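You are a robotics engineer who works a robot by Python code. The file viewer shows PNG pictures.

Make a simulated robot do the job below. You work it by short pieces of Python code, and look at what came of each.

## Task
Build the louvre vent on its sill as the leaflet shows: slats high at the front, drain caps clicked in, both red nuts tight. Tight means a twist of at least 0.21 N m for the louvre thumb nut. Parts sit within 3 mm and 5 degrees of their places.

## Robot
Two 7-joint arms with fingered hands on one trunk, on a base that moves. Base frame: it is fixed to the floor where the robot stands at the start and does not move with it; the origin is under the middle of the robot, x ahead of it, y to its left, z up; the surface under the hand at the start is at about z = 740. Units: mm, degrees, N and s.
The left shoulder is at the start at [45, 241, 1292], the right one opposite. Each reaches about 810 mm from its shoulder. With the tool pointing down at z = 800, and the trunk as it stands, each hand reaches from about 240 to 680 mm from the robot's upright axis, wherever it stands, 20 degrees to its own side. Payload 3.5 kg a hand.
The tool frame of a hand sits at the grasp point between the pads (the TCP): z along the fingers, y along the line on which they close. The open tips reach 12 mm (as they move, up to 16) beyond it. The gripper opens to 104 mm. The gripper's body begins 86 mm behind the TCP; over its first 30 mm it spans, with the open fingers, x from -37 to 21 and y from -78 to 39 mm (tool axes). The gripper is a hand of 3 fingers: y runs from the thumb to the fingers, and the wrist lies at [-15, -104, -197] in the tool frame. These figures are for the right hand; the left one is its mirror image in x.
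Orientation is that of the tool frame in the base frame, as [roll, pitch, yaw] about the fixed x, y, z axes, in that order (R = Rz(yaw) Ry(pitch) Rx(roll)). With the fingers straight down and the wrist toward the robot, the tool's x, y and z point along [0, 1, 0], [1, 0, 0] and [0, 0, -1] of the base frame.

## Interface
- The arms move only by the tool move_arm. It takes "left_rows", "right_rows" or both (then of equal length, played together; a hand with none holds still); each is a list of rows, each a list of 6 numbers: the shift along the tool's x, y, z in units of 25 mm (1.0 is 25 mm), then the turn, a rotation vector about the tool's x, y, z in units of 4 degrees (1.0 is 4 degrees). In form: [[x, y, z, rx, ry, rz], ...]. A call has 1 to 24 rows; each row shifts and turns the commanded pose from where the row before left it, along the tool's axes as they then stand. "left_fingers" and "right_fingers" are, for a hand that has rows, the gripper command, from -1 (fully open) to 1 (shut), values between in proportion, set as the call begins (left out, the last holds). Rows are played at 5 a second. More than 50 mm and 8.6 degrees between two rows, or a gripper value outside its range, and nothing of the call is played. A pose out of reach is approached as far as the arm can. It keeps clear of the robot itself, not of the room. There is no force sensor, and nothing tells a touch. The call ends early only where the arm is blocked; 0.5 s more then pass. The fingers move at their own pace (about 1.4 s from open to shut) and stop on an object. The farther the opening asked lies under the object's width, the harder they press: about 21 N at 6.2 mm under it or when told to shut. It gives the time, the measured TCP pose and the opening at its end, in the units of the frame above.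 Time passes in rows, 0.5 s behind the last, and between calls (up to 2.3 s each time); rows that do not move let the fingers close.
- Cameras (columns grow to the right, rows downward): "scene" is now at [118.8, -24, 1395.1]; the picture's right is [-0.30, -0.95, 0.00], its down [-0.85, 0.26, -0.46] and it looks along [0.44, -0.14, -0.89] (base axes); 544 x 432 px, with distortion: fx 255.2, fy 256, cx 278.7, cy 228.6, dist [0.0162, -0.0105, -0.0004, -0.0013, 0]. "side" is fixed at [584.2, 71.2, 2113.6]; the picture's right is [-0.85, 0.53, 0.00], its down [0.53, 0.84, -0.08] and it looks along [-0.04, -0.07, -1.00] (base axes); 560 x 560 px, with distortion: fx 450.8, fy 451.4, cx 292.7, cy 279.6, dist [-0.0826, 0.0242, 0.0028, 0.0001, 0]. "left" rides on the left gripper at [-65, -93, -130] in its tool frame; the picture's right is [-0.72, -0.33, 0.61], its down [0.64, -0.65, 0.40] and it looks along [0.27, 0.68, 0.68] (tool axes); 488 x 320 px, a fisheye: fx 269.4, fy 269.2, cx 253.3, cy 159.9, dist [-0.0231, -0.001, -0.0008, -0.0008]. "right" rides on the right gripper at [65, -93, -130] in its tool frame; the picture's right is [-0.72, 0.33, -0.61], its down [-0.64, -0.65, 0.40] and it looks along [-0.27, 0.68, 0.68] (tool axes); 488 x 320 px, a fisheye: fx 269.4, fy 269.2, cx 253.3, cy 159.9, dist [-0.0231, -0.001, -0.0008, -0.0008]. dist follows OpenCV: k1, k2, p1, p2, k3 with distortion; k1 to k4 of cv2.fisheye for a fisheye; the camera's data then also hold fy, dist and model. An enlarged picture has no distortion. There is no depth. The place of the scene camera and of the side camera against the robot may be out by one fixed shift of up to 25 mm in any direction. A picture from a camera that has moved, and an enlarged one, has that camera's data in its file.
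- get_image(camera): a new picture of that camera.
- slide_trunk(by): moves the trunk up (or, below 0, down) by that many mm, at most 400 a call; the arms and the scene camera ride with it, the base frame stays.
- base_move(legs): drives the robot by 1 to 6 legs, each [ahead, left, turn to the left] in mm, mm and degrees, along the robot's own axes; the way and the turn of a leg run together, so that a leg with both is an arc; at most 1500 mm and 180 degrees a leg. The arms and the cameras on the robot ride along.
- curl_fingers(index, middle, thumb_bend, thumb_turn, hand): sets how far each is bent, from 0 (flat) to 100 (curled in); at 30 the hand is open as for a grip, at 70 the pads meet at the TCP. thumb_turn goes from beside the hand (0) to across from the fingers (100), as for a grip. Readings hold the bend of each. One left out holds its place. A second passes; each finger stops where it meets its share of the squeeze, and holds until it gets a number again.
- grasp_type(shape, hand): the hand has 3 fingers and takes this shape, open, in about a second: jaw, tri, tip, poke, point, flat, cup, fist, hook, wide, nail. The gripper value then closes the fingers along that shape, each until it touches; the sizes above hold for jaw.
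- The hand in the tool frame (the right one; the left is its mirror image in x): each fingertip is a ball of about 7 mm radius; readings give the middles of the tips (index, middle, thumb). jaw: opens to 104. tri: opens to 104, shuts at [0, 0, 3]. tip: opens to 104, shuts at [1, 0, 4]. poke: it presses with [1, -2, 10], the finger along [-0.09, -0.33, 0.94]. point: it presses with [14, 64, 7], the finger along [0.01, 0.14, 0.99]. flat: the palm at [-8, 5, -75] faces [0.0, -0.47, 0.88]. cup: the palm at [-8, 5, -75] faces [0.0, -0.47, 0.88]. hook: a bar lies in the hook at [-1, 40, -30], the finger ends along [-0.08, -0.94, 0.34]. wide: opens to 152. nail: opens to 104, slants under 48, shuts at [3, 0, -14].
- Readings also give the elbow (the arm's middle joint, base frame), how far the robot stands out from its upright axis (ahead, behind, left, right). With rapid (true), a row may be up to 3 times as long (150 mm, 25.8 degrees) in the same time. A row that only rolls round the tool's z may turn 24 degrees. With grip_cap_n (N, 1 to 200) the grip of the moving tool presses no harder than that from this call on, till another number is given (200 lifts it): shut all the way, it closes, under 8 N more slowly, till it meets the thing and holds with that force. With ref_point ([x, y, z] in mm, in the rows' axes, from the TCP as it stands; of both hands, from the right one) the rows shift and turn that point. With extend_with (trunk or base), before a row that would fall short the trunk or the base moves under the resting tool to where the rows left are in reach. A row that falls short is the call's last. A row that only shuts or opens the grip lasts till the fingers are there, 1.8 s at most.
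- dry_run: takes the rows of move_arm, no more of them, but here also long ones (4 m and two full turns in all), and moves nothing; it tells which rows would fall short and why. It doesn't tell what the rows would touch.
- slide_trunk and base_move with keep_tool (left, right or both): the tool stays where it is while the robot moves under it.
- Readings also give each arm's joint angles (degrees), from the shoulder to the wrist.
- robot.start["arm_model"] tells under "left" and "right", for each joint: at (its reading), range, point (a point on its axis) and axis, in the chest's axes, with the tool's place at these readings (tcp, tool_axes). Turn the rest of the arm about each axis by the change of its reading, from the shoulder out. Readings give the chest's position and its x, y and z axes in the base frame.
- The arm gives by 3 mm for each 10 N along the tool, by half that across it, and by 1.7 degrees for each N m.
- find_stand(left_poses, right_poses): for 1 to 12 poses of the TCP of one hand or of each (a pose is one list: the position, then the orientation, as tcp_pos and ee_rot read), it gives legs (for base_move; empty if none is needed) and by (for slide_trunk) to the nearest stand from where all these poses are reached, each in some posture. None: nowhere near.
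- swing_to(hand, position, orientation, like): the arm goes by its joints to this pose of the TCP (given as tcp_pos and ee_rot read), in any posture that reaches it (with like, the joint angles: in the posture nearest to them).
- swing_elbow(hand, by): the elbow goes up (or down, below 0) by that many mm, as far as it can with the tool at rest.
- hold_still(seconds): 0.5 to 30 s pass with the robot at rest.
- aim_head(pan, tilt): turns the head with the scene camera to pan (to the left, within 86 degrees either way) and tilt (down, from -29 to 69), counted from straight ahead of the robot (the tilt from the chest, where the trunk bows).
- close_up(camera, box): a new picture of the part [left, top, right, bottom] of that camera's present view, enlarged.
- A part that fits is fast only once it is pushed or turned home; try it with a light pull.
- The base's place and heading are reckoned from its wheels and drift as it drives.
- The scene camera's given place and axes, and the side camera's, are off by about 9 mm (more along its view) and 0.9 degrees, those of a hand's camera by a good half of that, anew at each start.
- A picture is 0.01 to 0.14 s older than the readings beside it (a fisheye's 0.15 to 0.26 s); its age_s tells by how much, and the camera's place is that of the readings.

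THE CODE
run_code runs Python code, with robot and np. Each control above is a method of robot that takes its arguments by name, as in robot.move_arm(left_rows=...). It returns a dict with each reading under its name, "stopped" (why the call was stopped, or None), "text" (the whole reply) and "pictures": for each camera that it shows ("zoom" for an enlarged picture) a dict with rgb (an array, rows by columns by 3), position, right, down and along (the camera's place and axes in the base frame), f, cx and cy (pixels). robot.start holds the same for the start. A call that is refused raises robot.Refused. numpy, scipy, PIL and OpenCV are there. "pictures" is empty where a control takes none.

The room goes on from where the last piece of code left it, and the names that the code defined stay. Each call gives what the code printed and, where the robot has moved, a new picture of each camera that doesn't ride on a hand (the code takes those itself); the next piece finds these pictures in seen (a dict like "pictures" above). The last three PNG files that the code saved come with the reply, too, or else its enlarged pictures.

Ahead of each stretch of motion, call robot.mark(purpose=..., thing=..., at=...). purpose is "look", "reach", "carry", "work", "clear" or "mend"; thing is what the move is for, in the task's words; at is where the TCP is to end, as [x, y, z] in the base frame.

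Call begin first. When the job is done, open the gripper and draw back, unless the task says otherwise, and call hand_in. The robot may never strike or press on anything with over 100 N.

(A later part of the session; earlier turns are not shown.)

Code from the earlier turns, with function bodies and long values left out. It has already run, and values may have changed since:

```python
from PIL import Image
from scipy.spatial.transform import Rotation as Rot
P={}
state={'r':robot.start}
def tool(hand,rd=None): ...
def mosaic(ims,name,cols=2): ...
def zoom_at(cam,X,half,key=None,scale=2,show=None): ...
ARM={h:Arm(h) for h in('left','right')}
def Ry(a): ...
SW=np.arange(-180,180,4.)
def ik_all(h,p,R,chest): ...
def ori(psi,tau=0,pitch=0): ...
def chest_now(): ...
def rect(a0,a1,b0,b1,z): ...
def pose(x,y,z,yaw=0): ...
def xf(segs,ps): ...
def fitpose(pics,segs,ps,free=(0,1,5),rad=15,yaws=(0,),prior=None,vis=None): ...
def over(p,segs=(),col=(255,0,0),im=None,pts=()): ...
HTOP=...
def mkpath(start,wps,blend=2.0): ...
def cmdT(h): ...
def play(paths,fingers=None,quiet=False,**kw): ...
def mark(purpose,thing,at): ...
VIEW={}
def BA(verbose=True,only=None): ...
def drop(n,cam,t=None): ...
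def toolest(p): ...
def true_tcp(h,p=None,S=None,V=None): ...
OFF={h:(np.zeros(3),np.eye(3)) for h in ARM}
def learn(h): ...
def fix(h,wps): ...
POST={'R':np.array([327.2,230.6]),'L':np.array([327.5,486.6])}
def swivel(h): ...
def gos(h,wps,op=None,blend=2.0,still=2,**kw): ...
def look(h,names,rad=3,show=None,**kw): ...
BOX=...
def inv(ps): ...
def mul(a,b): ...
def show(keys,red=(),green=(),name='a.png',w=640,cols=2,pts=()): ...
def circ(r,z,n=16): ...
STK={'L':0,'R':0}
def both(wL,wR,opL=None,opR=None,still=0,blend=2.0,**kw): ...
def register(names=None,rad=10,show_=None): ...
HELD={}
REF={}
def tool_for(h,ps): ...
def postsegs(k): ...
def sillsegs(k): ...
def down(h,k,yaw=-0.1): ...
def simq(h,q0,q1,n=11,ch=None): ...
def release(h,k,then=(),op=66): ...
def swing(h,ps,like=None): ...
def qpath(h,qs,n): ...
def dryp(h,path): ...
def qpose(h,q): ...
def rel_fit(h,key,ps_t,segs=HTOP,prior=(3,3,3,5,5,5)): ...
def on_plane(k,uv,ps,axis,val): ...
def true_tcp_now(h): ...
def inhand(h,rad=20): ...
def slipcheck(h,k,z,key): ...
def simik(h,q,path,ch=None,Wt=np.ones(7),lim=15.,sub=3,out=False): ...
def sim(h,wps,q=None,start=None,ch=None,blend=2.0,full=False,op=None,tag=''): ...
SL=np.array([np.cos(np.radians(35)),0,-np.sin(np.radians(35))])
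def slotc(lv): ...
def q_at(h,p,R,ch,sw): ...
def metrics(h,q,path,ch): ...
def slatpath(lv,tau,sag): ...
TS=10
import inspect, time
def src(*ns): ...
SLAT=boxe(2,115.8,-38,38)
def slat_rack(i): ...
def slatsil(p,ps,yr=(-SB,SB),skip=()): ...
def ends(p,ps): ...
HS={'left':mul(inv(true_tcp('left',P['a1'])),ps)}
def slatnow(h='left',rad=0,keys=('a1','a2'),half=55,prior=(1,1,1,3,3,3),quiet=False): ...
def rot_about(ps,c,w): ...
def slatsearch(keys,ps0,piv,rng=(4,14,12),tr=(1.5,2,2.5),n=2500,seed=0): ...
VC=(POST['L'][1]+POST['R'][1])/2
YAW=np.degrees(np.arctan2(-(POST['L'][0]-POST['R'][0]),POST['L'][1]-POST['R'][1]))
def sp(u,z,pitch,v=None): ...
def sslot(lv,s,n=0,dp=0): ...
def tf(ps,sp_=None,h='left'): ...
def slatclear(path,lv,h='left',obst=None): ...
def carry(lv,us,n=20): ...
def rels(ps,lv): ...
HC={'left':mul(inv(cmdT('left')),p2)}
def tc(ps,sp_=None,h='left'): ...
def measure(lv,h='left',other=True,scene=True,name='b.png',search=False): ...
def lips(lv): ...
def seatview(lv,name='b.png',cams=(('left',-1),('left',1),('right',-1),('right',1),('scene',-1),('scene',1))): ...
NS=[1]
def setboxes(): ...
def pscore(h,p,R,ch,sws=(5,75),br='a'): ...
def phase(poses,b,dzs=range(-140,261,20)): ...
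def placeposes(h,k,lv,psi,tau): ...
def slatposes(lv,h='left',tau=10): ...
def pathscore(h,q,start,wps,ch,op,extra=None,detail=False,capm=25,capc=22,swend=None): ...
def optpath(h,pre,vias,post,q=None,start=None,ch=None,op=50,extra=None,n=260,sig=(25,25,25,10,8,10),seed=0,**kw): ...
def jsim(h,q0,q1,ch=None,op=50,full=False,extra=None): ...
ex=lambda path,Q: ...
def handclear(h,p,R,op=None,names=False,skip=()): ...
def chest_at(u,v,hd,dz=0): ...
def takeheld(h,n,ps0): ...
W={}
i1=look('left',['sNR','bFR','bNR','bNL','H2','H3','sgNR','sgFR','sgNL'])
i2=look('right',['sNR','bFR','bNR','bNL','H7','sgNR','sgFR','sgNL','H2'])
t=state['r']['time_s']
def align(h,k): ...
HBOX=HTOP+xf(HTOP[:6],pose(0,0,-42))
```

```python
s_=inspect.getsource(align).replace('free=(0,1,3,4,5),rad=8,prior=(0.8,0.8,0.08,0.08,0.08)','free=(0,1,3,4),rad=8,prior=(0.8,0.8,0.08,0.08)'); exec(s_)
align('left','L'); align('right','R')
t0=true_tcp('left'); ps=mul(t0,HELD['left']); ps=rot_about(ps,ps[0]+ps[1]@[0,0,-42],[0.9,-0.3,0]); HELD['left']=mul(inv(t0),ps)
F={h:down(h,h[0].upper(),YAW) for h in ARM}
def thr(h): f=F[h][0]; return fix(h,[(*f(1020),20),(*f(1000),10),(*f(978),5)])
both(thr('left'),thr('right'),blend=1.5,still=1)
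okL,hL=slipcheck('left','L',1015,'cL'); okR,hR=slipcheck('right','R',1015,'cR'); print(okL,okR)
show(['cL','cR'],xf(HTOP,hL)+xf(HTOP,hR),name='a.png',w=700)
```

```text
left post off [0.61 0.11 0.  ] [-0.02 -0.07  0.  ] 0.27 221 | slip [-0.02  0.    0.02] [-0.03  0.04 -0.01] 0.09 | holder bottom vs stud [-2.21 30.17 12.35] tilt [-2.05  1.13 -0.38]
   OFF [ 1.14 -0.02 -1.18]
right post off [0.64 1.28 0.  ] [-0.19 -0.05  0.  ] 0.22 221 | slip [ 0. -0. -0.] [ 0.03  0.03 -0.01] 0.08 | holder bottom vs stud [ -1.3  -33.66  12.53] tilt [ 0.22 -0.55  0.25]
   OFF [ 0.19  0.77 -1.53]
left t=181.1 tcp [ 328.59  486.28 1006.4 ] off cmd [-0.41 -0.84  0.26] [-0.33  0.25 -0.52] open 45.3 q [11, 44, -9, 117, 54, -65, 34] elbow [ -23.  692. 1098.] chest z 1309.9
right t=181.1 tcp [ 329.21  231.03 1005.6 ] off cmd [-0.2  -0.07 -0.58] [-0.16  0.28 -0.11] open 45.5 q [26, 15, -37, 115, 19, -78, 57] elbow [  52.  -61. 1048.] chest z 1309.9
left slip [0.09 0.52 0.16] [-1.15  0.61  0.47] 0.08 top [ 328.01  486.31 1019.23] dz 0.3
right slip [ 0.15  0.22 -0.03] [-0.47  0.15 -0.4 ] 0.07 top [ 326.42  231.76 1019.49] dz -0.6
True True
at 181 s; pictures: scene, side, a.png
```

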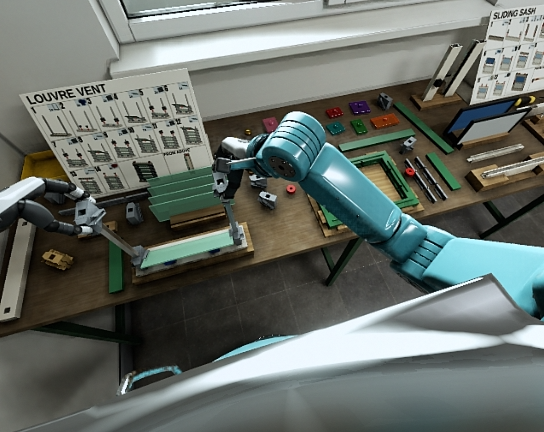

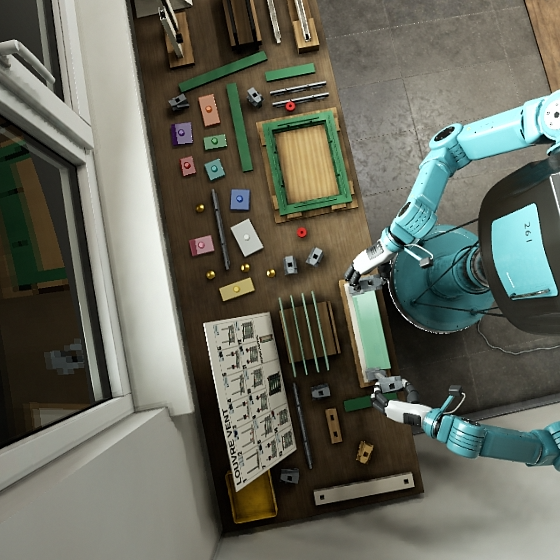

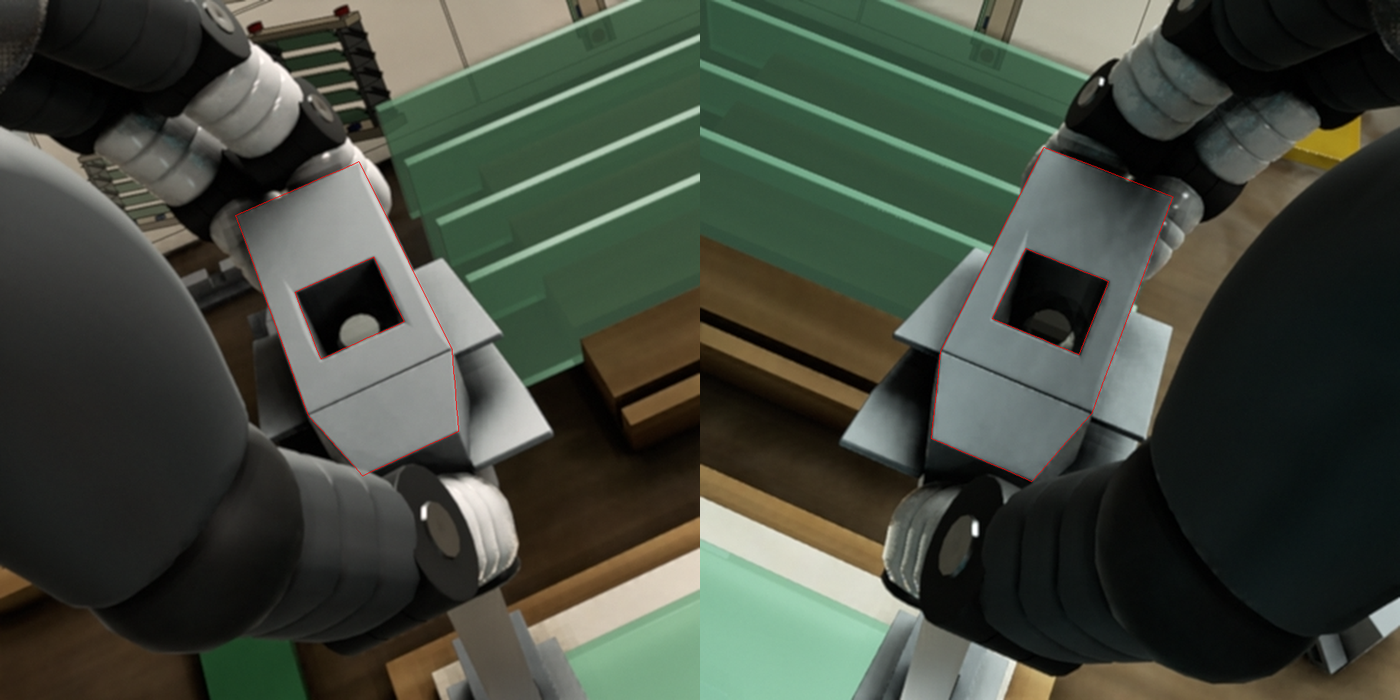

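```python
for h in ARM: OFF[h]=(np.r_[OFF[h][0][:2]*0.6,0.6],OFF[h][1])
def dn(h): f,zs=F[h]; return fix(h,[(*f(930),18),(*f(zs+18),28),(*f(zs),8)])
both(dn('left'),dn('right'),blend=1.5,still=1)
okL,hL=slipcheck('left','L',853,'cL'); okR,hR=slipcheck('right','R',853,'cR'); print(okL,okR)
show(['cL','cR'],xf(HTOP,hL)+xf(HTOP,hR),name='a.png',w=700)
for k in POST: zoom_at('scene',(*POST[k],815),46,'s'+k,2)
show(['sL','sR'],[s for k in POST for s in xf(HBOX,pose(*POST[k],853.4,YAW))],name='b.png',w=800)
```

```text
left t=183.4 tcp [326.95 486.09 841.9 ] off cmd [-1.59 -1.03  0.59] [ 0.07  0.07 -0.03] open 45.2 q [6, 35, -17, 93, 51, -42, 17] elbow [ -45.  649. 1056.] chest z 1310.1
right t=183.4 tcp [329.4 231.1 843.5] off cmd [0.06 0.3  1.79] [-0.06  0.19  0.04] open 45.5 q [17, 14, -41, 91, 13, -48, 52] elbow [   4.  -51. 1024.] chest z 1310.1
left slip [ 0.12  0.76 -0.18] [-0.03 -0.17 -0.08] 0.12 top [327.41 486.25 854.18] dz 0.6
right slip [-0.62 -0.31  1.37] [-0.17  1.3  -0.55] 0.08 top [325.41 231.97 858.04] dz 1.8
True True
at 183 s; pictures: scene, side, a.png, b.png
```

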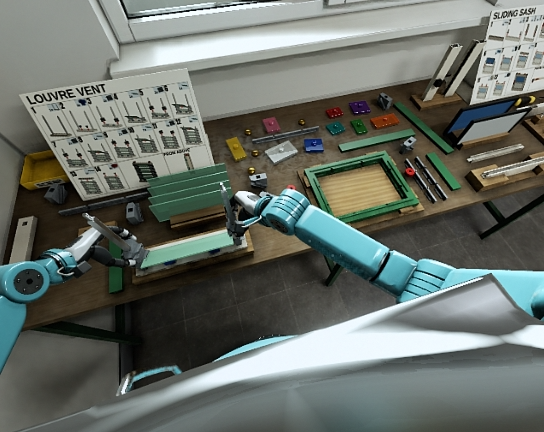

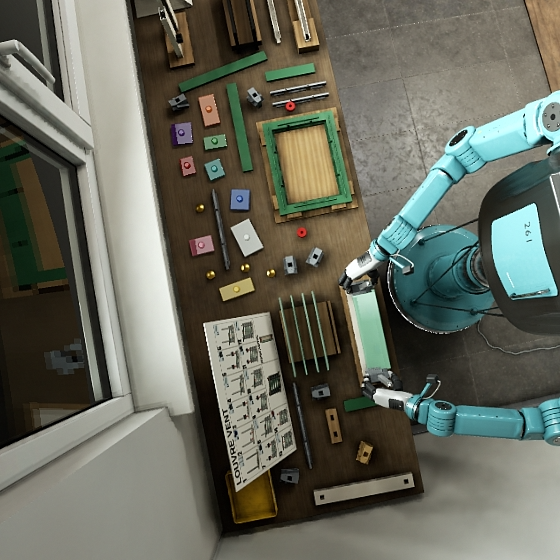

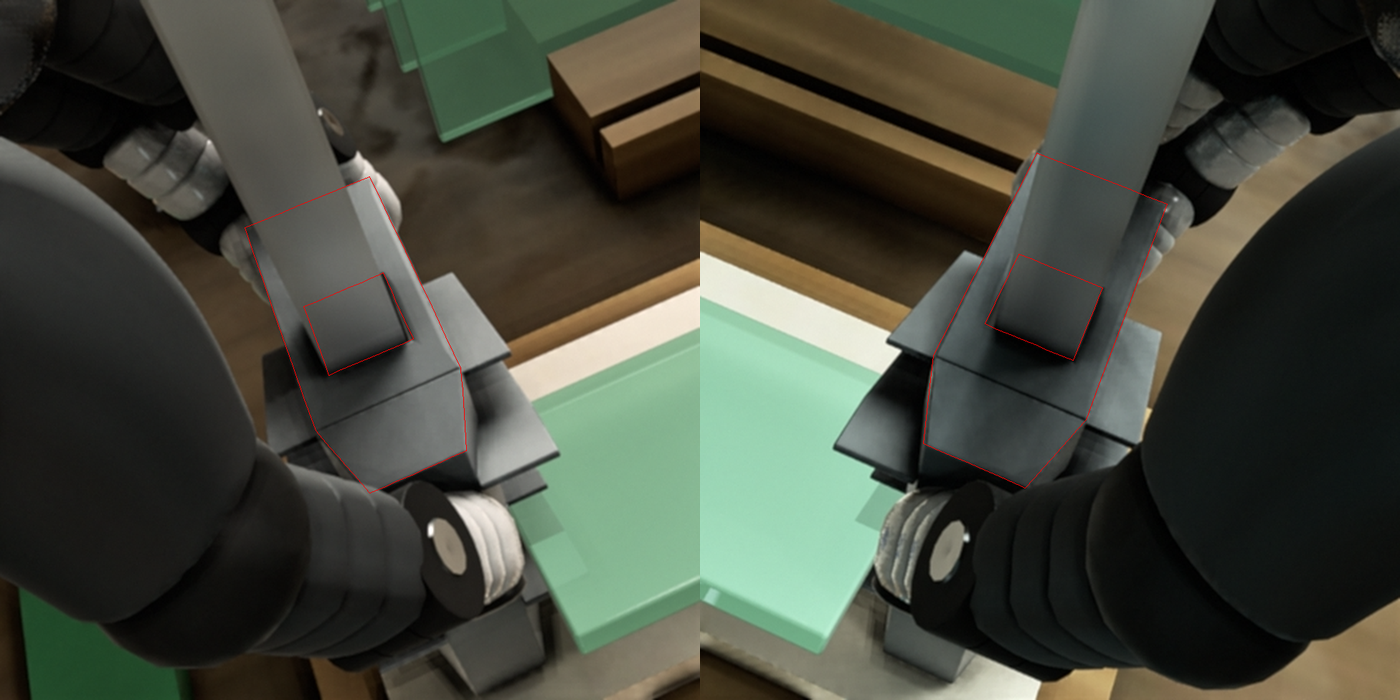

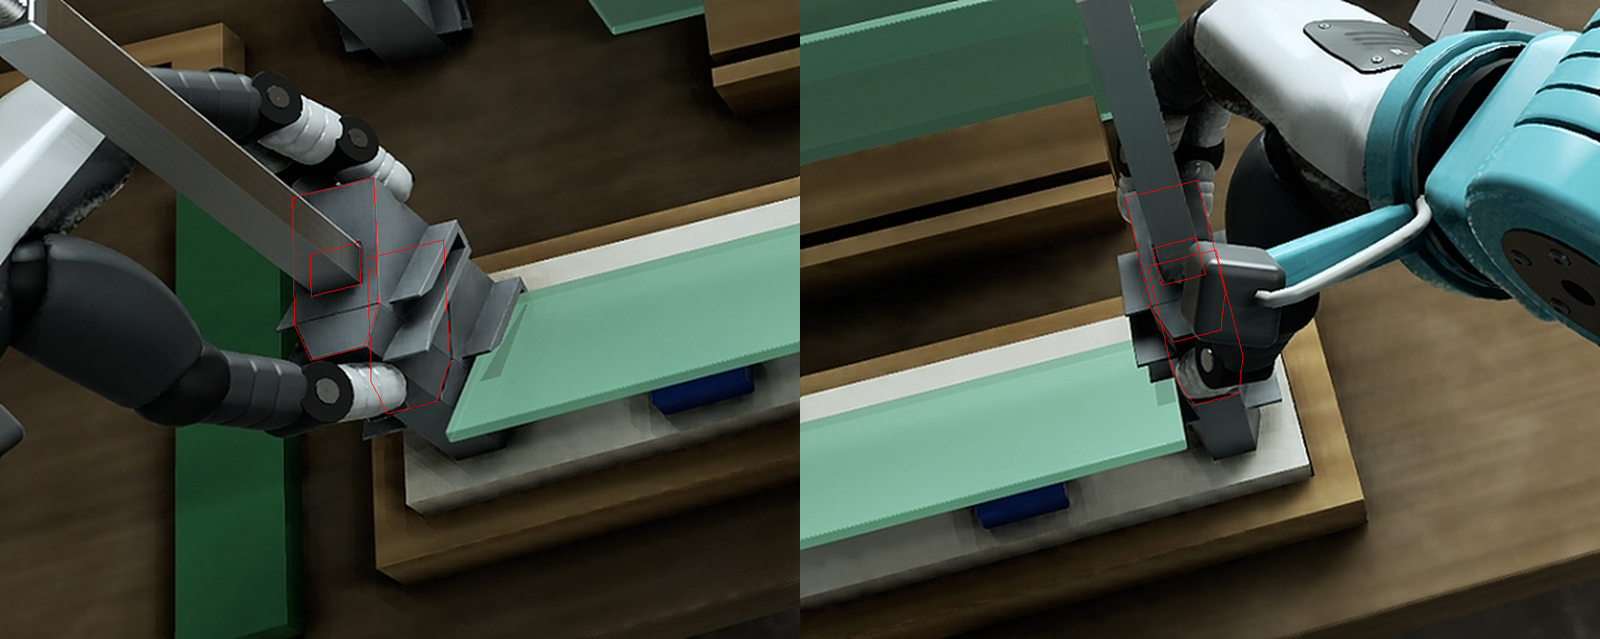

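```python
STK.update(L=2,R=2); setboxes(); BOX['slats']=((490,211,739),(562,446,821))
cL,RcL=cmdT('left'); cR,RcR=cmdT('right')
q0=sim('left',[(cL+[0,55,30],RcL,25)],op=66)
def slatcheck(lv,q,ch=None,h='left',tag=''):
    us=424.3+34*(lv-1); zt=769.4+42*lv; HS0=HSN
    w=[((us,329.7,809),ori(0,TS)),((us,329.7,850),ori(0,TS))]+[tuple(mul(x,inv(H_))) for x,H_ in ((sp(us-4,max(zt+52,880) if lv<3 else zt+30,4,VC-10),HS0),(sp(390,zt+68,22),HS0),(sp(310,zt+66,48),HSG),(sslot(lv,-50,10),HSG),(sslot(lv,25),HSG))]
    state['skip']=['louvre']; q=sim(h,w,q=q,ch=ch,op=2,tag=tag); state['skip']=[]; return q
HSG=HS['left']; HSN=mul(HSG,(np.zeros(3),Ry(-7)))
for sw in (40,50,60,70):
    q=q_at('left',(456,329,848),ori(0,TS),chest_now(),sw); slatcheck(2,q,tag=f'sw{sw}')
s=ik_all('left',np.array((456,329,848.)),ori(0,TS),chest_now()); print([(sw,s['el'][np.argmin(abs(SW-sw))].round()) for sw in (40,50,60,70)])
ex=lambda path,Q: 22-max(0,1095-Q[-1][2][2])/4
WL,q=optpath('left',[],[(235,500,900,0,18,0),(260,350,915,0,10,0)],[((456,329,850),ori(0,TS))],q=q0,op=30,extra=ex,n=300)
```

```text
left 5 rows; margin 51 (j4) min|q6| 42 err 0.0 {'postL': 17, 'louvre': 12, 'stackL': 4} q [5, 43, -13, 93, 63, -43, 11] elbow [ -50.  683. 1085.]
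sw40 left 15 rows; margin 2 (j2) min|q6| 11 err 0.3 {'slats': 15, 'torso': -43} q [-13, -21, 16, 76, -47, 50, 26] elbow [-135.  383. 1027.]
sw50 left 15 rows; margin 26 (j7) min|q6| 27 err 0.0 {'slats': 15} q [-1, 21, -49, 76, -125, -54, 146] elbow [ -85.  569. 1019.]
sw60 left 15 rows; margin 30 (j4) min|q6| 45 err 0.0 {'slats': 15, 'armL': 29} q [7, 26, -63, 76, -111, -62, 141] elbow [ -53.  589. 1027.]
sw70 left 15 rows; margin 30 (j4) min|q6| 43 err 0.0 {'slats': 15, 'armL': 27} q [13, 28, -73, 76, -104, -67, 139] elbow [ -31.  597. 1034.]
[(40, array([ 109.,  513., 1077.])), (50, array([ 118.,  525., 1087.])), (60, array([ 133.,  540., 1104.])), (70, array([ 143.,  547., 1118.]))]
left score 8.4 {'m': 26, 'q6': 46, 'post': 41, 'torso': 192, 'wall': 95, 'hand': 17, 'err': 0, 'rows': 14, 'jump': 14, 'extra': 20} vias [[207, 506, 952, -16, 36, -23], [254, 366, 917, 16, 17, -32]] q [42, 13, -51, 65, 18, -51, 47] 196
at 183 s; pictures: none, as the robot has not moved
```

```python
ex=lambda path,Q: 22-max(0,1105-Q[-1][2][2])/3
WL2,q=optpath('left',[],[(420,560,950,0,20,0),(460,380,950,0,10,0)],[((456,329,850),ori(0,TS))],q=q0,op=30,extra=ex,n=300,capc=28)
sim('left',WL2,q=q0,op=30,full=True); slatcheck(2,q)
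qr=sim('right',[(cR+[0,-55,30],RcR,25),((283,97,850),ori(5,-35))],op=66)
```

```text
left score 18.2 {'m': 30, 'q6': 45, 'post': 39, 'torso': 212, 'wall': 132, 'hand': 17, 'err': 0, 'rows': 18, 'jump': 15, 'extra': 22} vias [[392, 595, 966, -12, 50, -12], [473, 394, 970, 32, 15, -41]] q [47, 16, -62, 65, 23, -49, 55] 187
[333. 546. 879.] [  7.  44. -13.  91.  67. -45.   9.] [ -42.  686. 1089.] {}
[347. 558. 899.] [ 14.  45. -13.  84.  78. -52.   2.] [ -17.  689. 1098.] {}
[366. 573. 927.] [ 24.  44. -14.  71.  88. -64.  -5.] [  22.  685. 1110.] {}
[385. 584. 953.] [ 36.  41. -16.  56.  91. -74.  -9.] [  66.  675. 1129.] {}
[400. 572. 965.] [ 42.  39. -19.  52.  89. -77.  -4.] [  88.  666. 1140.] {}
[414. 542. 967.] [ 44.  38. -24.  58.  82. -75.  11.] [  96.  658. 1140.] {}
[427. 509. 967.] [ 48.  35. -29.  61.  74. -75.  25.] [ 112.  644. 1143.] {}
[440. 477. 968.] [ 52.  31. -34.  60.  67. -77.  37.] [ 134.  622. 1151.] {}
[453. 444. 969.] [ 58.  24. -39.  54.  61. -80.  46.] [ 159.  591. 1163.] {}
[465. 413. 968.] [ 64.  17. -43.  45.  56. -82.  52.] [ 183.  551. 1182.] {}
[471. 391. 960.] [ 66.  12. -46.  40.  53. -81.  54.] [ 191.  527. 1188.] {}
[469. 379. 943.] [ 62.  13. -48.  47.  50. -77.  55.] [ 182.  530. 1171.] {}
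[467. 369. 924.] [ 59.  15. -50.  54.  46. -72.  54.] [ 171.  536. 1154.] {}
[464. 359. 906.] [ 55.  15. -53.  59.  41. -67.  54.] [ 161.  540. 1140.] {}
[461. 349. 887.] [ 52.  16. -56.  62.  36. -61.  54.] [ 151.  542. 1127.] {}
[459. 339. 869.] [ 50.  16. -59.  64.  30. -55.  54.] [ 142.  543. 1115.] {}
[457. 332. 855.] [ 48.  16. -61.  65.  25. -50.  54.] [ 135.  541. 1107.] {'slats': 20}
[456. 329. 850.] [ 47.  16. -61.  65.  23. -49.  54.] [ 132.  540. 1104.] {'slats': 17}
 left 18 rows; margin 33 (j6) min|q6| 45 err 0.0 {'slats': 17} q [47, 16, -61, 65, 23, -49, 54] elbow [ 132.  540. 1104.]
 left 15 rows; margin 30 (j4) min|q6| 45 err 0.0 {'slats': 15, 'armL': 29} q [7, 26, -64, 76, -111, -62, 141] elbow [ -53.  589. 1027.]
 right 7 rows; margin 37 (j2) min|q6| 31 err 0.0 {'postR': 20, 'louvre': 17, 'stackR': 2} q [9, 41, -38, 101, 44, -31, 39] elbow [ -37. -185. 1074.]
at 183 s; pictures: none, as the robot has not moved
```

```python
state['skip']=['slats']; ex=lambda path,Q: 22-max(0,1100-Q[-1][2][2])/2
WL,q=optpath('left',[],[(207,506,952,-16,36,-23),(254,366,917,16,17,-32)],[((456,329,850),ori(0,TS))],q=q0,op=30,extra=ex,n=250,capc=26); state['skip']=[]
sim('left',WL,q=q0,op=30)
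mark('clear','slat holder',cL+[0,55,30])
play({'right':[(cR-[0,0,2.5],RcR)]*2},quiet=True)
both([],[],opL=66,opR=66,quiet=True)
both([(cL+[0,55,30],RcL,25)],[(cR+[0,-55,28],RcR,25)],blend=1.0)
for k in POST: zoom_at('scene',(*POST[k],815),46,'s'+k,2)
show(['sL','sR'],[s for k in POST for s in xf(HBOX,pose(*POST[k],853.4,YAW))],name='b.png',w=800)
```

```text
left score 8.7 {'m': 24, 'q6': 45, 'post': 40, 'torso': 207, 'wall': 85, 'hand': 29, 'err': 0, 'rows': 20, 'jump': 18, 'extra': 22} vias [[224, 593, 968, -18, 61, -24], [216, 385, 900, 37, 10, -42]] q [46, 15, -59, 65, 22, -49, 52] 224
 left 20 rows; margin 23 (j6) min|q6| 45 err 0.0 {'louvre': 29, 'slats': 17} q [46, 15, -58, 65, 22, -49, 52] elbow [ 128.  537. 1099.]
left t=186.6 tcp [328.31 540.73 872.4 ] off cmd [-0.24 -1.4   1.09] [0.17 0.07 0.07] open 67.4 q [5, 43, -13, 94, 62, -44, 12] elbow [ -51.  683. 1083.] chest z 1308.4
right t=186.6 tcp [329.07 176.   871.9 ] off cmd [-0.27  0.2   2.19] [-0.06  0.28 -0.11] open 65.0 q [16, 23, -38, 100, 21, -50, 51] elbow [   1. -101. 1036.] chest z 1308.4
at 187 s; pictures: scene, side, b.png
```

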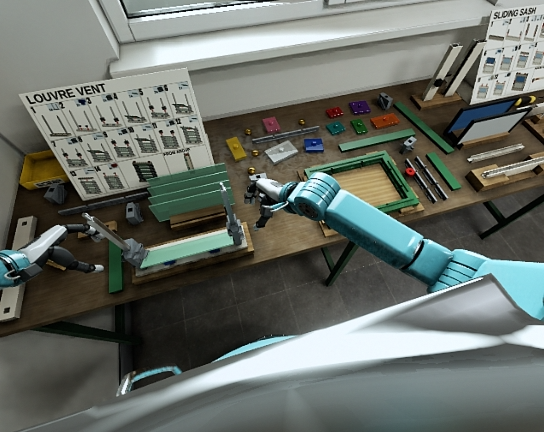

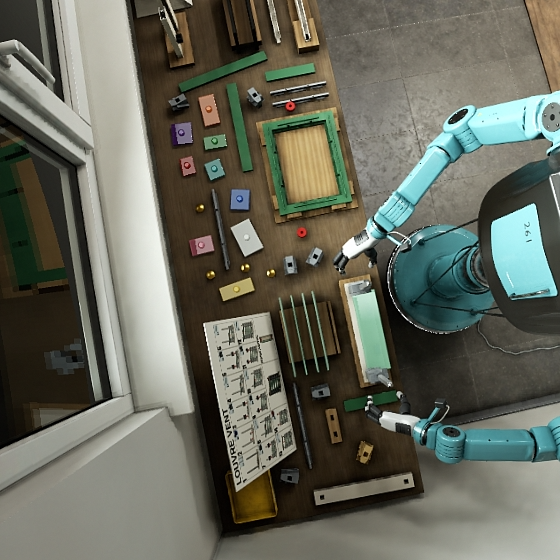

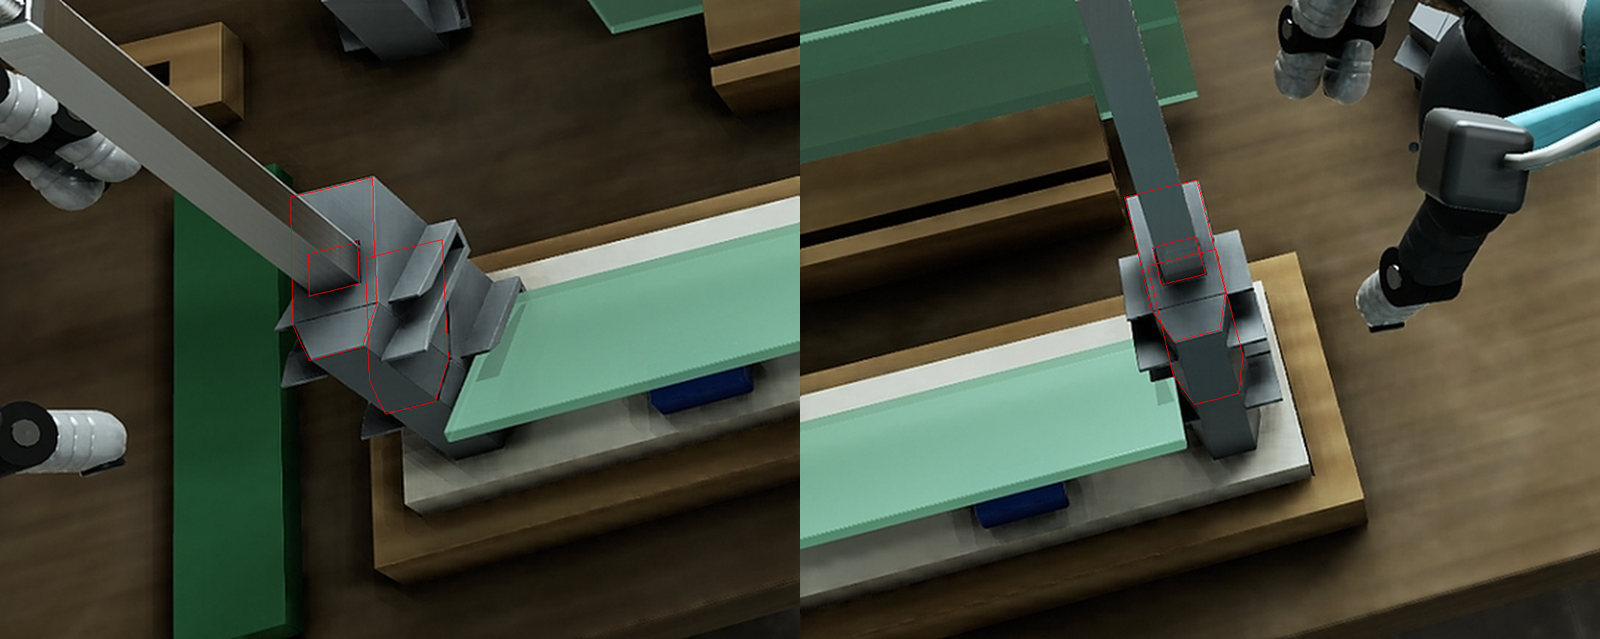

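```python
WL=[((207,506,945),ori(-16,34,-22)),((254,366,917),ori(16,17,-32)),((456,329,850),ori(0,TS))]
sim('left',WL,op=30)
mark('reach','slat',(457,329.7,809))
both(WL,[((283,97,855),ori(5,-35),30)],opL=16,still=2); print(swivel('left'))
q=slatcheck(2,np.array(state['r']['left_joint angles']))
look('left',['bFR','H2','H3','H7']); look('right',['sFR','bFR','bNR','sNR','H3','H7','sgFR']); learn('left')
def seeslat(i,h='left',other=True):
    us=424.3+34*(i-1); zoom_at(h,(us,215,790),55,'a1',2); zoom_at(h,(us,440,790),55,'a2',2); ks=['a1','a2']
    if other: zoom_at('right',(us,215,790),50,'a3',2); ks.append('a3')
    ps,e,c=fitpose(ks,None,pose(us,328.7,782.4),free=(0,1,2,3,4,5),rad=5,vis=ends,prior=(1,1,0.5,0.3,2,1))
    print('slat',ps[0],np.degrees(Rot.from_matrix(ps[1]).as_rotvec()),round(e,2),c,'top',ps[0]+ps[1]@[0,0,38]); show(ks,xf(SLAT,ps),name='a.png',w=600,cols=3); return ps
S1=seeslat(2)
```

```text
left 14 rows; margin 25 (j6) min|q6| 46 err 0.0 {'stackL': 25, 'postL': 18, 'slats': 17} q [42, 12, -50, 65, 18, -51, 46] elbow [ 118.  526. 1086.]
left t=189.9 tcp [454.68 327.48 850.4 ] off cmd [-1.32 -1.52  0.4 ] [-0.3   0.1  -0.32] open 15.2 q [42, 12, -49, 65, 18, -52, 45] elbow [ 116.  526. 1082.] chest z 1308.4
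right t=189.9 tcp [280.86  97.66 856.1 ] off cmd [-2.14  0.66  1.1 ] [ 0.09  0.09 -0.04] open 65.0 q [9, 42, -38, 103, 44, -33, 40] elbow [ -36. -188. 1073.] chest z 1308.4
48.0
 left 15 rows; margin 26 (j7) min|q6| 25 err 0.0 {'slats': 15} q [-1, 20, -48, 76, -126, -53, 146] elbow [ -88.  568. 1016.]
left {'bFR': ([-0.5, -0.8], np.float64(21.6), 'ok'), 'H3': ([0.0, -0.9], np.float64(18.1), 'ok'), 'H7': ([-0.4, -1.0], np.float64(9.1), 'ok')}
right {'sFR': ([-0.3, 0.5], np.float64(7.8), 'ok'), 'bFR': ([0.2, 0.5], np.float64(15.2), 'ok'), 'bNR': ([0.0, 0.6], np.float64(14.6), 'ok'), 'sNR': ([-0.4, 0.9], np.float64(6.6), 'ok'), 'H3': ([1.5, 0.0], np.float64(18.7), 'ok'), 'H7': ([0.6, 0.3], np.float64(7.9), 'ok'), 'sgFR': ([0.6, -0.1], np.float64(8.7), 'ok')}
left true-cmd [-2.11 -0.9   0.43] [-0.12  0.12 -0.3 ]
slat [458.25 328.2  782.95] [-0.04  0.7  -0.  ] 0.1 195 top [458.71 328.23 820.94]
at 190 s; pictures: scene, side, a.png
```

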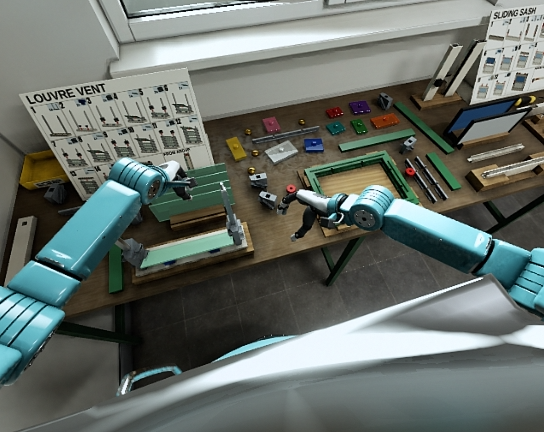

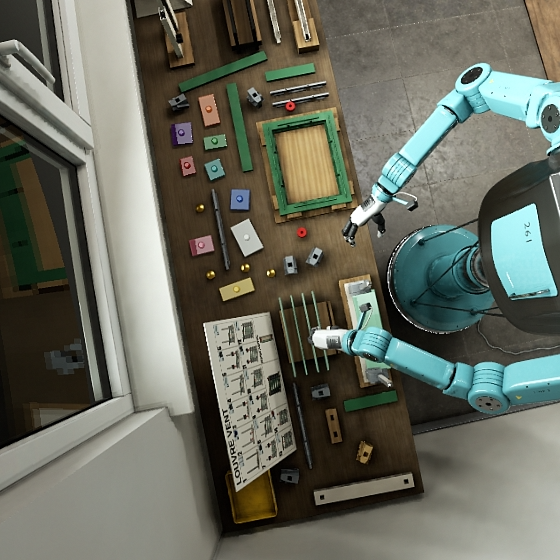

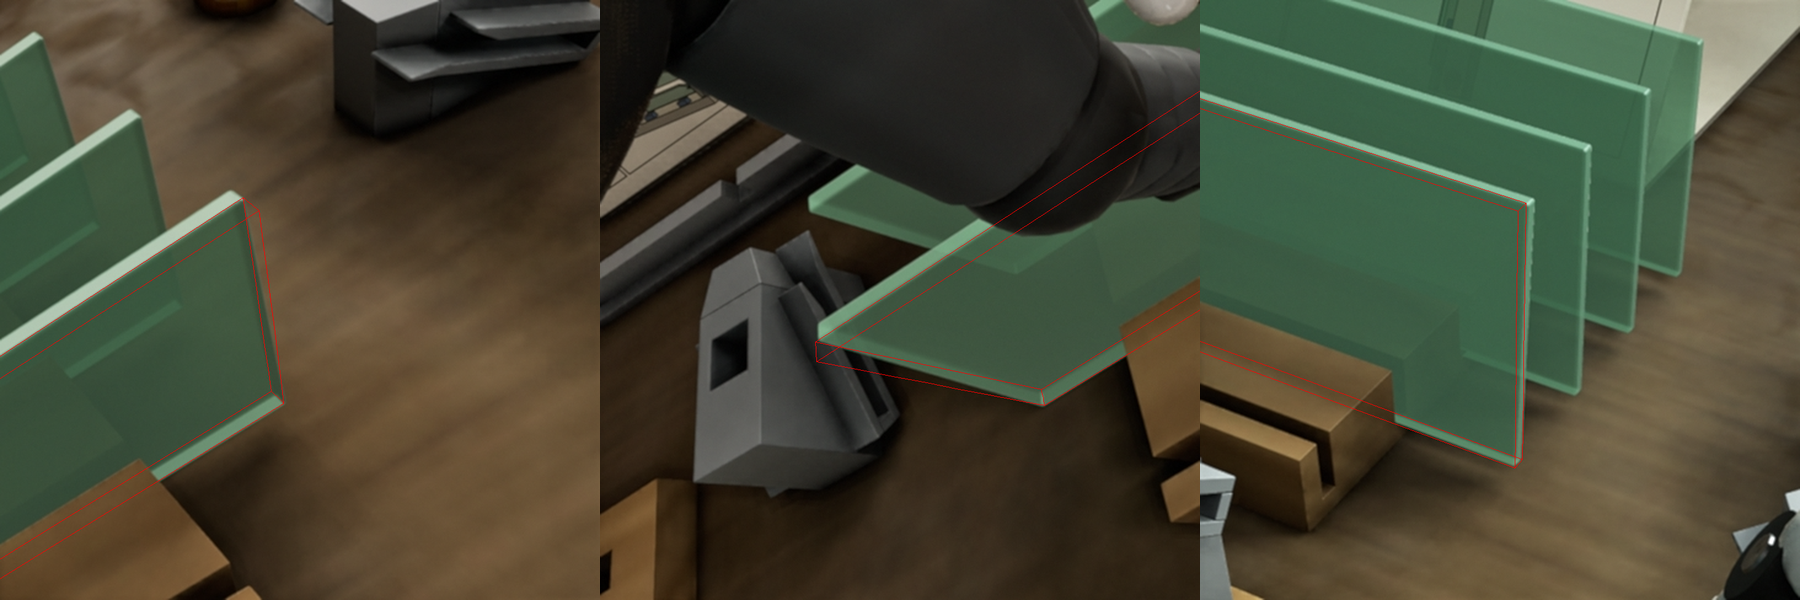

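```python
def seeslat(i,h='left',other=True):
    us=424.3+34*(i-1); zoom_at(h,(us,215,790),55,'a1',2); zoom_at(h,(us,440,790),55,'a2',2); ks=['a1','a2']
    if other: zoom_at('right',(us,215,790),50,'a3',2); ks.append('a3')
    ps=slatsearch(ks,pose(us,328.7,782.4),np.array([us,328.7,745]),rng=(0.3,5,0.8),tr=(1.2,3,0.5),n=1200)
    ps,e,c=fitpose(ks,None,ps,free=(0,1,2,3,4,5),rad=0,vis=ends,prior=(1,1,0.5,0.3,2,1))
    print('slat',ps[0],np.degrees(Rot.from_matrix(ps[1]).as_rotvec()),round(e,2),c,'top',ps[0]+ps[1]@[0,0,38]); show(ks,xf(SLAT,ps),name='a.png',w=600,cols=3); return ps
S3=seeslat(3); S1=seeslat(2)
```

```text
search [ 0.95 -0.83  0.38  0.1  -1.49 -0.23] 972
slat [491.94 328.3  782.85] [ 0.11 -1.26 -0.02] 0.18 208 top [491.11 328.23 820.84]
search [ 0.07 -0.03  0.17  0.23  3.48 -0.13] 1212
slat [460.06 328.28 782.7 ] [ 0.06  3.41 -0.04] 0.16 244 top [462.32 328.24 820.63]
at 190 s; pictures: a.png
```

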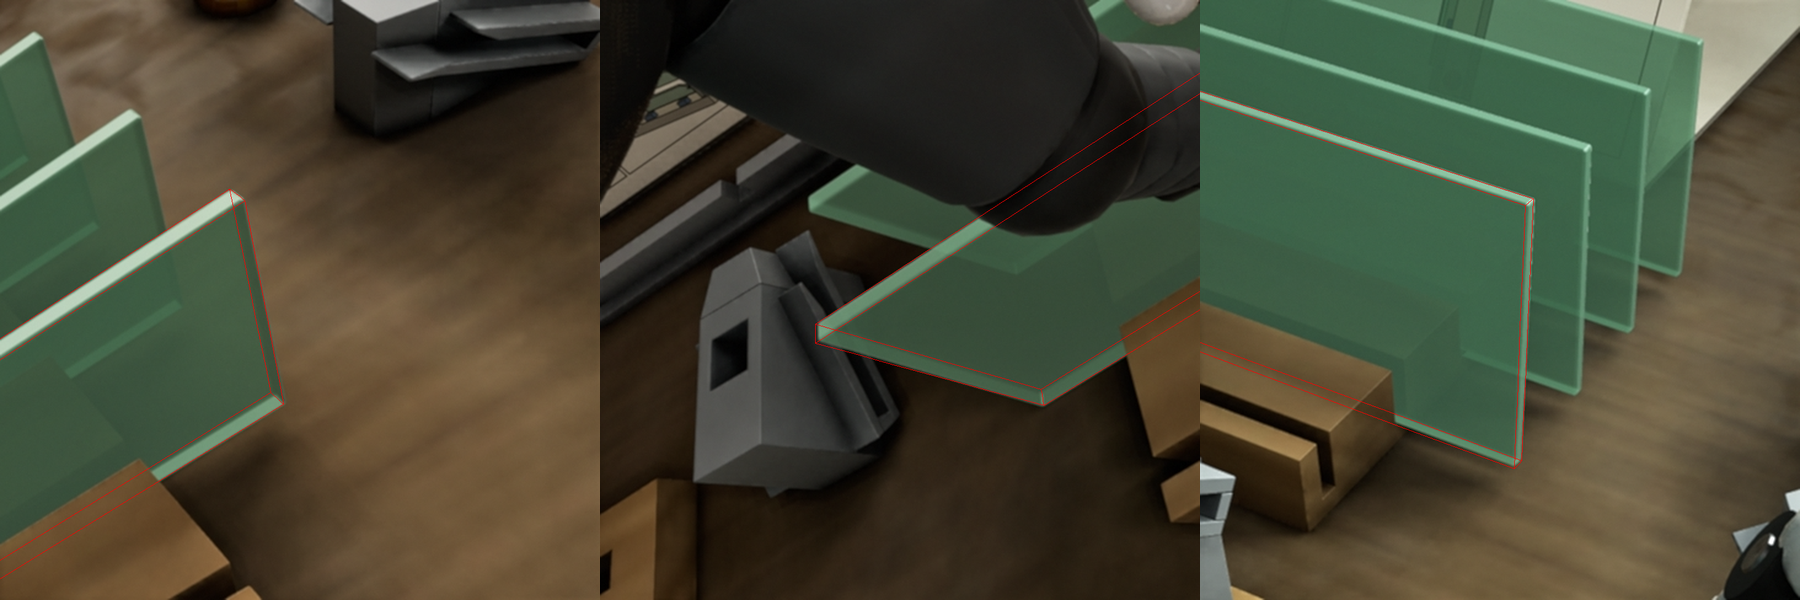

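```python
OFF['left']=(np.array([1.2,0.9,0.2]),np.eye(3))
def pickslat(S1,i,h='left',u_in=None):
    us=424.3+34*(i-1); top=S1[0]+S1[1]@[0,0,38]; v=S1[0][1]+0.8; u_in=max(us-2,top[0]-3.6) if u_in is None else u_in
    path=mkpath(cmdT(h),fix(h,[((u_in,v,832),ori(0,TS),16),((u_in,v,821),ori(0,TS),9),((us-2,v,811),ori(0,TS),8)]),1.5)
    play({h:path},quiet=True); print(state['r'][h+'_fingertips'])
    c=fix(h,[((us,v,809),ori(0,TS))])[0]
    play({h:[cmdT(h),c,c,c]},{h:1.0},grip_cap_n=200); print(state['r'][h+'_fingertips'])
    mark('carry','slat',slotc(i)-SL*41)
    gos(h,[(c[0]+[0,0,12],c[1],8),(c[0]+[0,0,40],c[1],20)],blend=1.5,still=2); print(state['r'][h+'_fingertips'])
    t0=true_tcp(h); ps0=mul(t0,HSN)
    for k,y in zip(('a1','a2'),(-112,112)): zoom_at(h,ps0[0]+ps0[1]@[0,y,5],60,k,2)
    t0=true_tcp(h,P['a1']); ps0=mul(t0,HSN); ps=slatsearch(['a1','a2'],ps0,t0[0]+t0[1]@[0,0,3.4],rng=(3,8,8),tr=(1.5,2.5,2.5))
    ps,e,c=fitpose(['a1','a2'],None,ps,free=(0,1,2,3,4,5),rad=0,vis=ends,prior=(1,1,1,2,2,2)); print('in hand',ps[0]-t0[0],np.degrees(Rot.from_matrix(ps[1]).as_rotvec()),round(e,2),c)
    HS[h]=mul(inv(t0),ps); show(['a1','a2'],xf(SLAT,ps),name='b.png',w=700)
pickslat(S1,2)
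```

```text
[[-6.6, 14.6, 3.8], [10.9, 12.7, 3.6], [-0.3, -16.7, 3.1]]
left t=193.1 tcp [458.72 328.67 811.6 ] off cmd [-0.78 -1.31  2.4 ] [-0.2  -0.1  -0.18] open 0.0 q [42, 8, -49, 53, 17, -42, 44] elbow [ 119.  505. 1084.] chest z 1309.3
[[-6.1, 4.2, 5.0], [11.1, 6.8, 2.9], [0.1, -8.3, 2.7]]
left t=194.9 tcp [459.28 328.02 850.3 ] off cmd [-0.22 -1.96  1.1 ] [-0.1  0.  -0.3] open 0.0 q [43, 12, -50, 64, 19, -50, 45] elbow [ 119.  522. 1086.] chest z 1309.8
[[-6.1, 4.2, 5.0], [10.9, 6.7, 3.3], [0.8, -6.7, 2.3]]
search [ 0.48 -0.31  1.25 -2.46  1.09 -9.13] 840
in hand [ -2.01  -1.88 -28.82] [-0.15  3.01 -4.95] 0.08 193
at 195 s; pictures: scene, side, b.png
```

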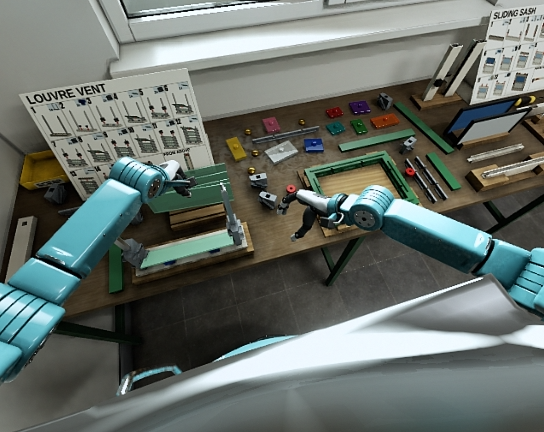

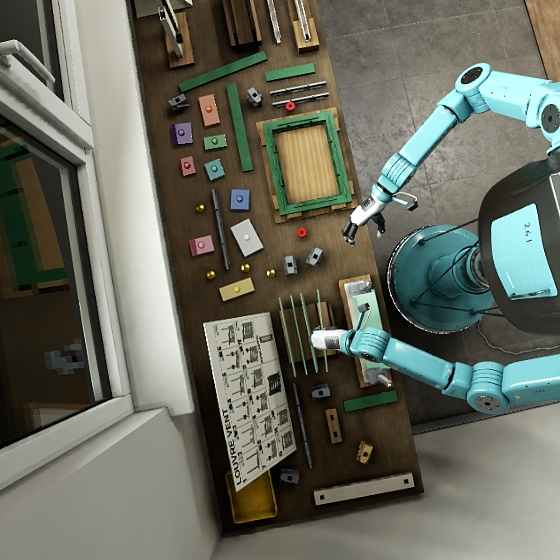

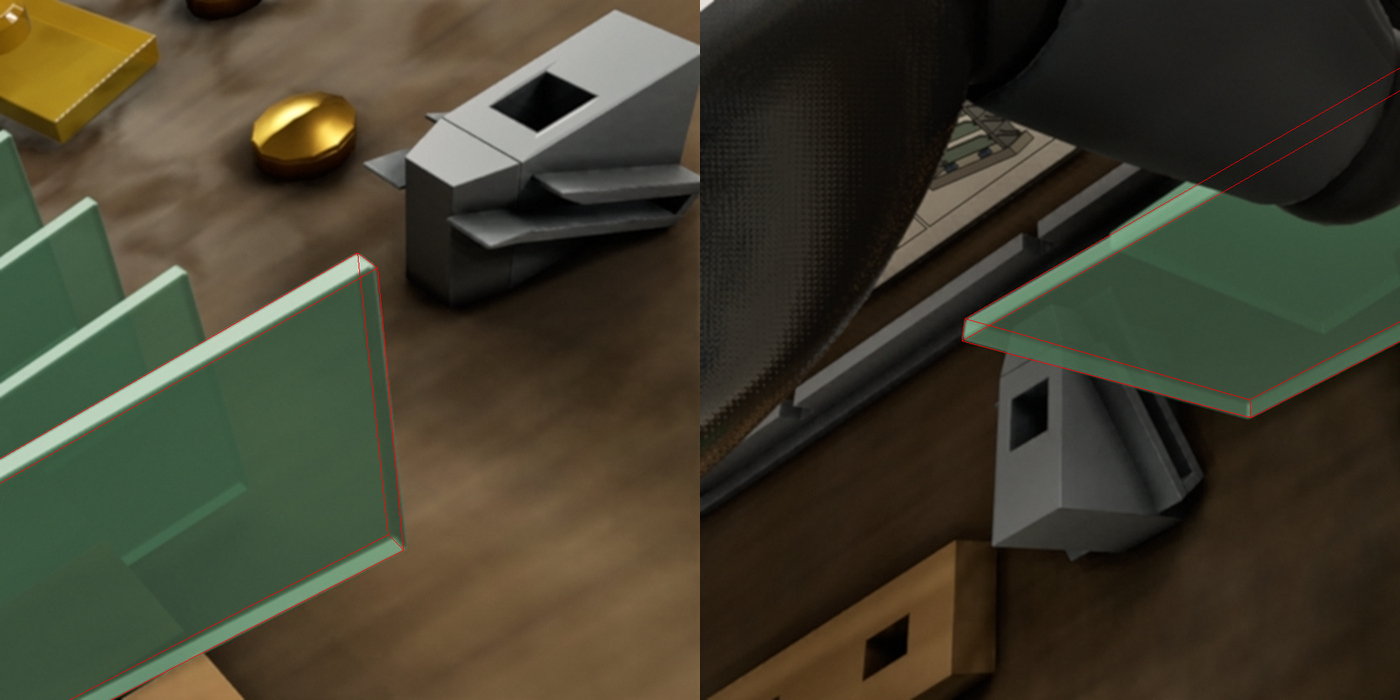

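```python
def sagged(H,a):
    piv=np.array([0,0,3.4]); R=H[1]@Ry(a)@H[1].T; return piv+R@(H[0]-piv),R@H[1]
def carry(lv,us,h='left',n=8,s=-46,sag=7.5):
    zt=769.4+42*lv; H=HS[h]; T_=lambda ps,a,v:(*mul(ps,inv(sagged(H,a))),v)
    return [T_(sp(us-6,max(zt+25,872),4,VC-10),0,35),T_(sp(392,zt+62,22),sag*0.45,24),T_(sp(312,zt+62,45),sag*0.85,20),T_(sslot(lv,s-6,n+10),sag,22),T_(sslot(lv,s,n),sag,14)]
NS[0]=1; setboxes(); BOX['slats']=((490,211,739),(562,446,821))
W=carry(2,458.3); state['skip']=['louvre']; sim('left',W,op=2); state['skip']=[]; slatclear(mkpath(cmdT('left'),W),2)
OFF['left']=(np.array([0.0,1.5,0.5]),np.eye(3))
gos('left',fix('left',W),still=2); print(state['r']['left_fingertips'])
HS['left']=sagged(HS['left'],7.5); HC['left']=HS['left']
look('right',['sFR','bFR','bNR','sNR','H3','H7','sgFR']); register(['sNR','bFR','H3','H2','H7','bNR','sgNR','sgNL'])
out,t0=measure(2,search=True)
```

```text
left 15 rows; margin 32 (j4) min|q6| 41 err 0.0 {} q [-8, 26, -53, 92, -116, -62, 137] elbow [-122.  595. 1030.]
{'postR': 4.0, 'postL': 4.0, 'holdR': 17.2, 'holdL': 17.2, 'slats': 23.4}
left t=198.4 tcp [237.25 361.07 905.7 ] off cmd [-1.81 -1.17  1.62] [-0.12  0.18 -0.28] open 0.0 q [-8, 26, -53, 93, -116, -61, 137] elbow [-126.  598. 1032.] chest z 1309.4
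[[-4.4, 5.1, 5.1], [10.9, 6.6, 4.2], [0.8, -6.7, 2.3]]
right {'sFR': ([0.3, 0.9], np.float64(7.7), 'ok'), 'bFR': ([0.9, 0.8], np.float64(15.1), 'ok'), 'bNR': ([0.6, 1.0], np.float64(15.1), 'ok'), 'sNR': ([0.2, 1.4], np.float64(6.6), 'ok'), 'H3': ([2.4, 0.4], np.float64(19.1), 'ok'), 'H7': ([1.5, 1.1], np.float64(11.5), 'ok'), 'sgFR': ([1.4, 0.7], np.float64(7.9), 'ok')}
scene {'sNR': ([-0.5, 0.0], np.float64(30.7), 'ok'), 'bFR': ([-0.2, -0.5], np.float64(29.6), 'ok'), 'H3': ([0.1, -0.3], np.float64(27.3), 'ok')}
scene {'H2': ([0.0, -0.3], np.float64(27.2), 'ok'), 'H7': ([-0.3, -0.6], np.float64(15.9), 'ok'), 'bNR': ([0.4, -0.3], np.float64(24.4), 'ok'), 'sgNR': ([-0.1, -0.4], np.float64(15.6), 'ok'), 'sgNL': ([0.4, -0.5], np.float64(17.2), 'ok')}
stand 3 [0.48 1.45 0.26]
('scene', 198.4) [ 0.    0.    0.04  0.04 -0.02  0.  ]
rms 0.28 []
base [-126.98  241.53   -0.09]
search [ 0.23  0.88 -0.98 -0.55 -0.35 -2.58] 840
['a1', 'a2'] [ 0.4   0.85 -0.87] [-0.64 -0.57 -2.95] 0.08 175
leading corners (s,n,v): right -48.9 2.6 0.2  left -45.3 14.8 -0.2  turn (about normal, length, slot) [-0.9  -0.32 -3.02]
['a3', 'a4', 'a5'] [-0.61  1.99 -0.56] [-0.6   0.73 -2.87] 0.13 187
leading corners (s,n,v): right -49.2 0.9 1.4  left -45.6 12.8 1.0  turn (about normal, length, slot) [-0.86  0.99 -2.95]
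['a1', 'a2', 'a3', 'a4', 'a5'] [ 0.24  1.08 -0.66] [-0.62 -0.63 -2.93] 0.13 317
leading corners (s,n,v): right -49.0 2.5 0.4  left -45.5 14.7 0.0  turn (about normal, length, slot) [-0.88 -0.38 -3.  ]
at 198 s; pictures: scene, side, b.png
```

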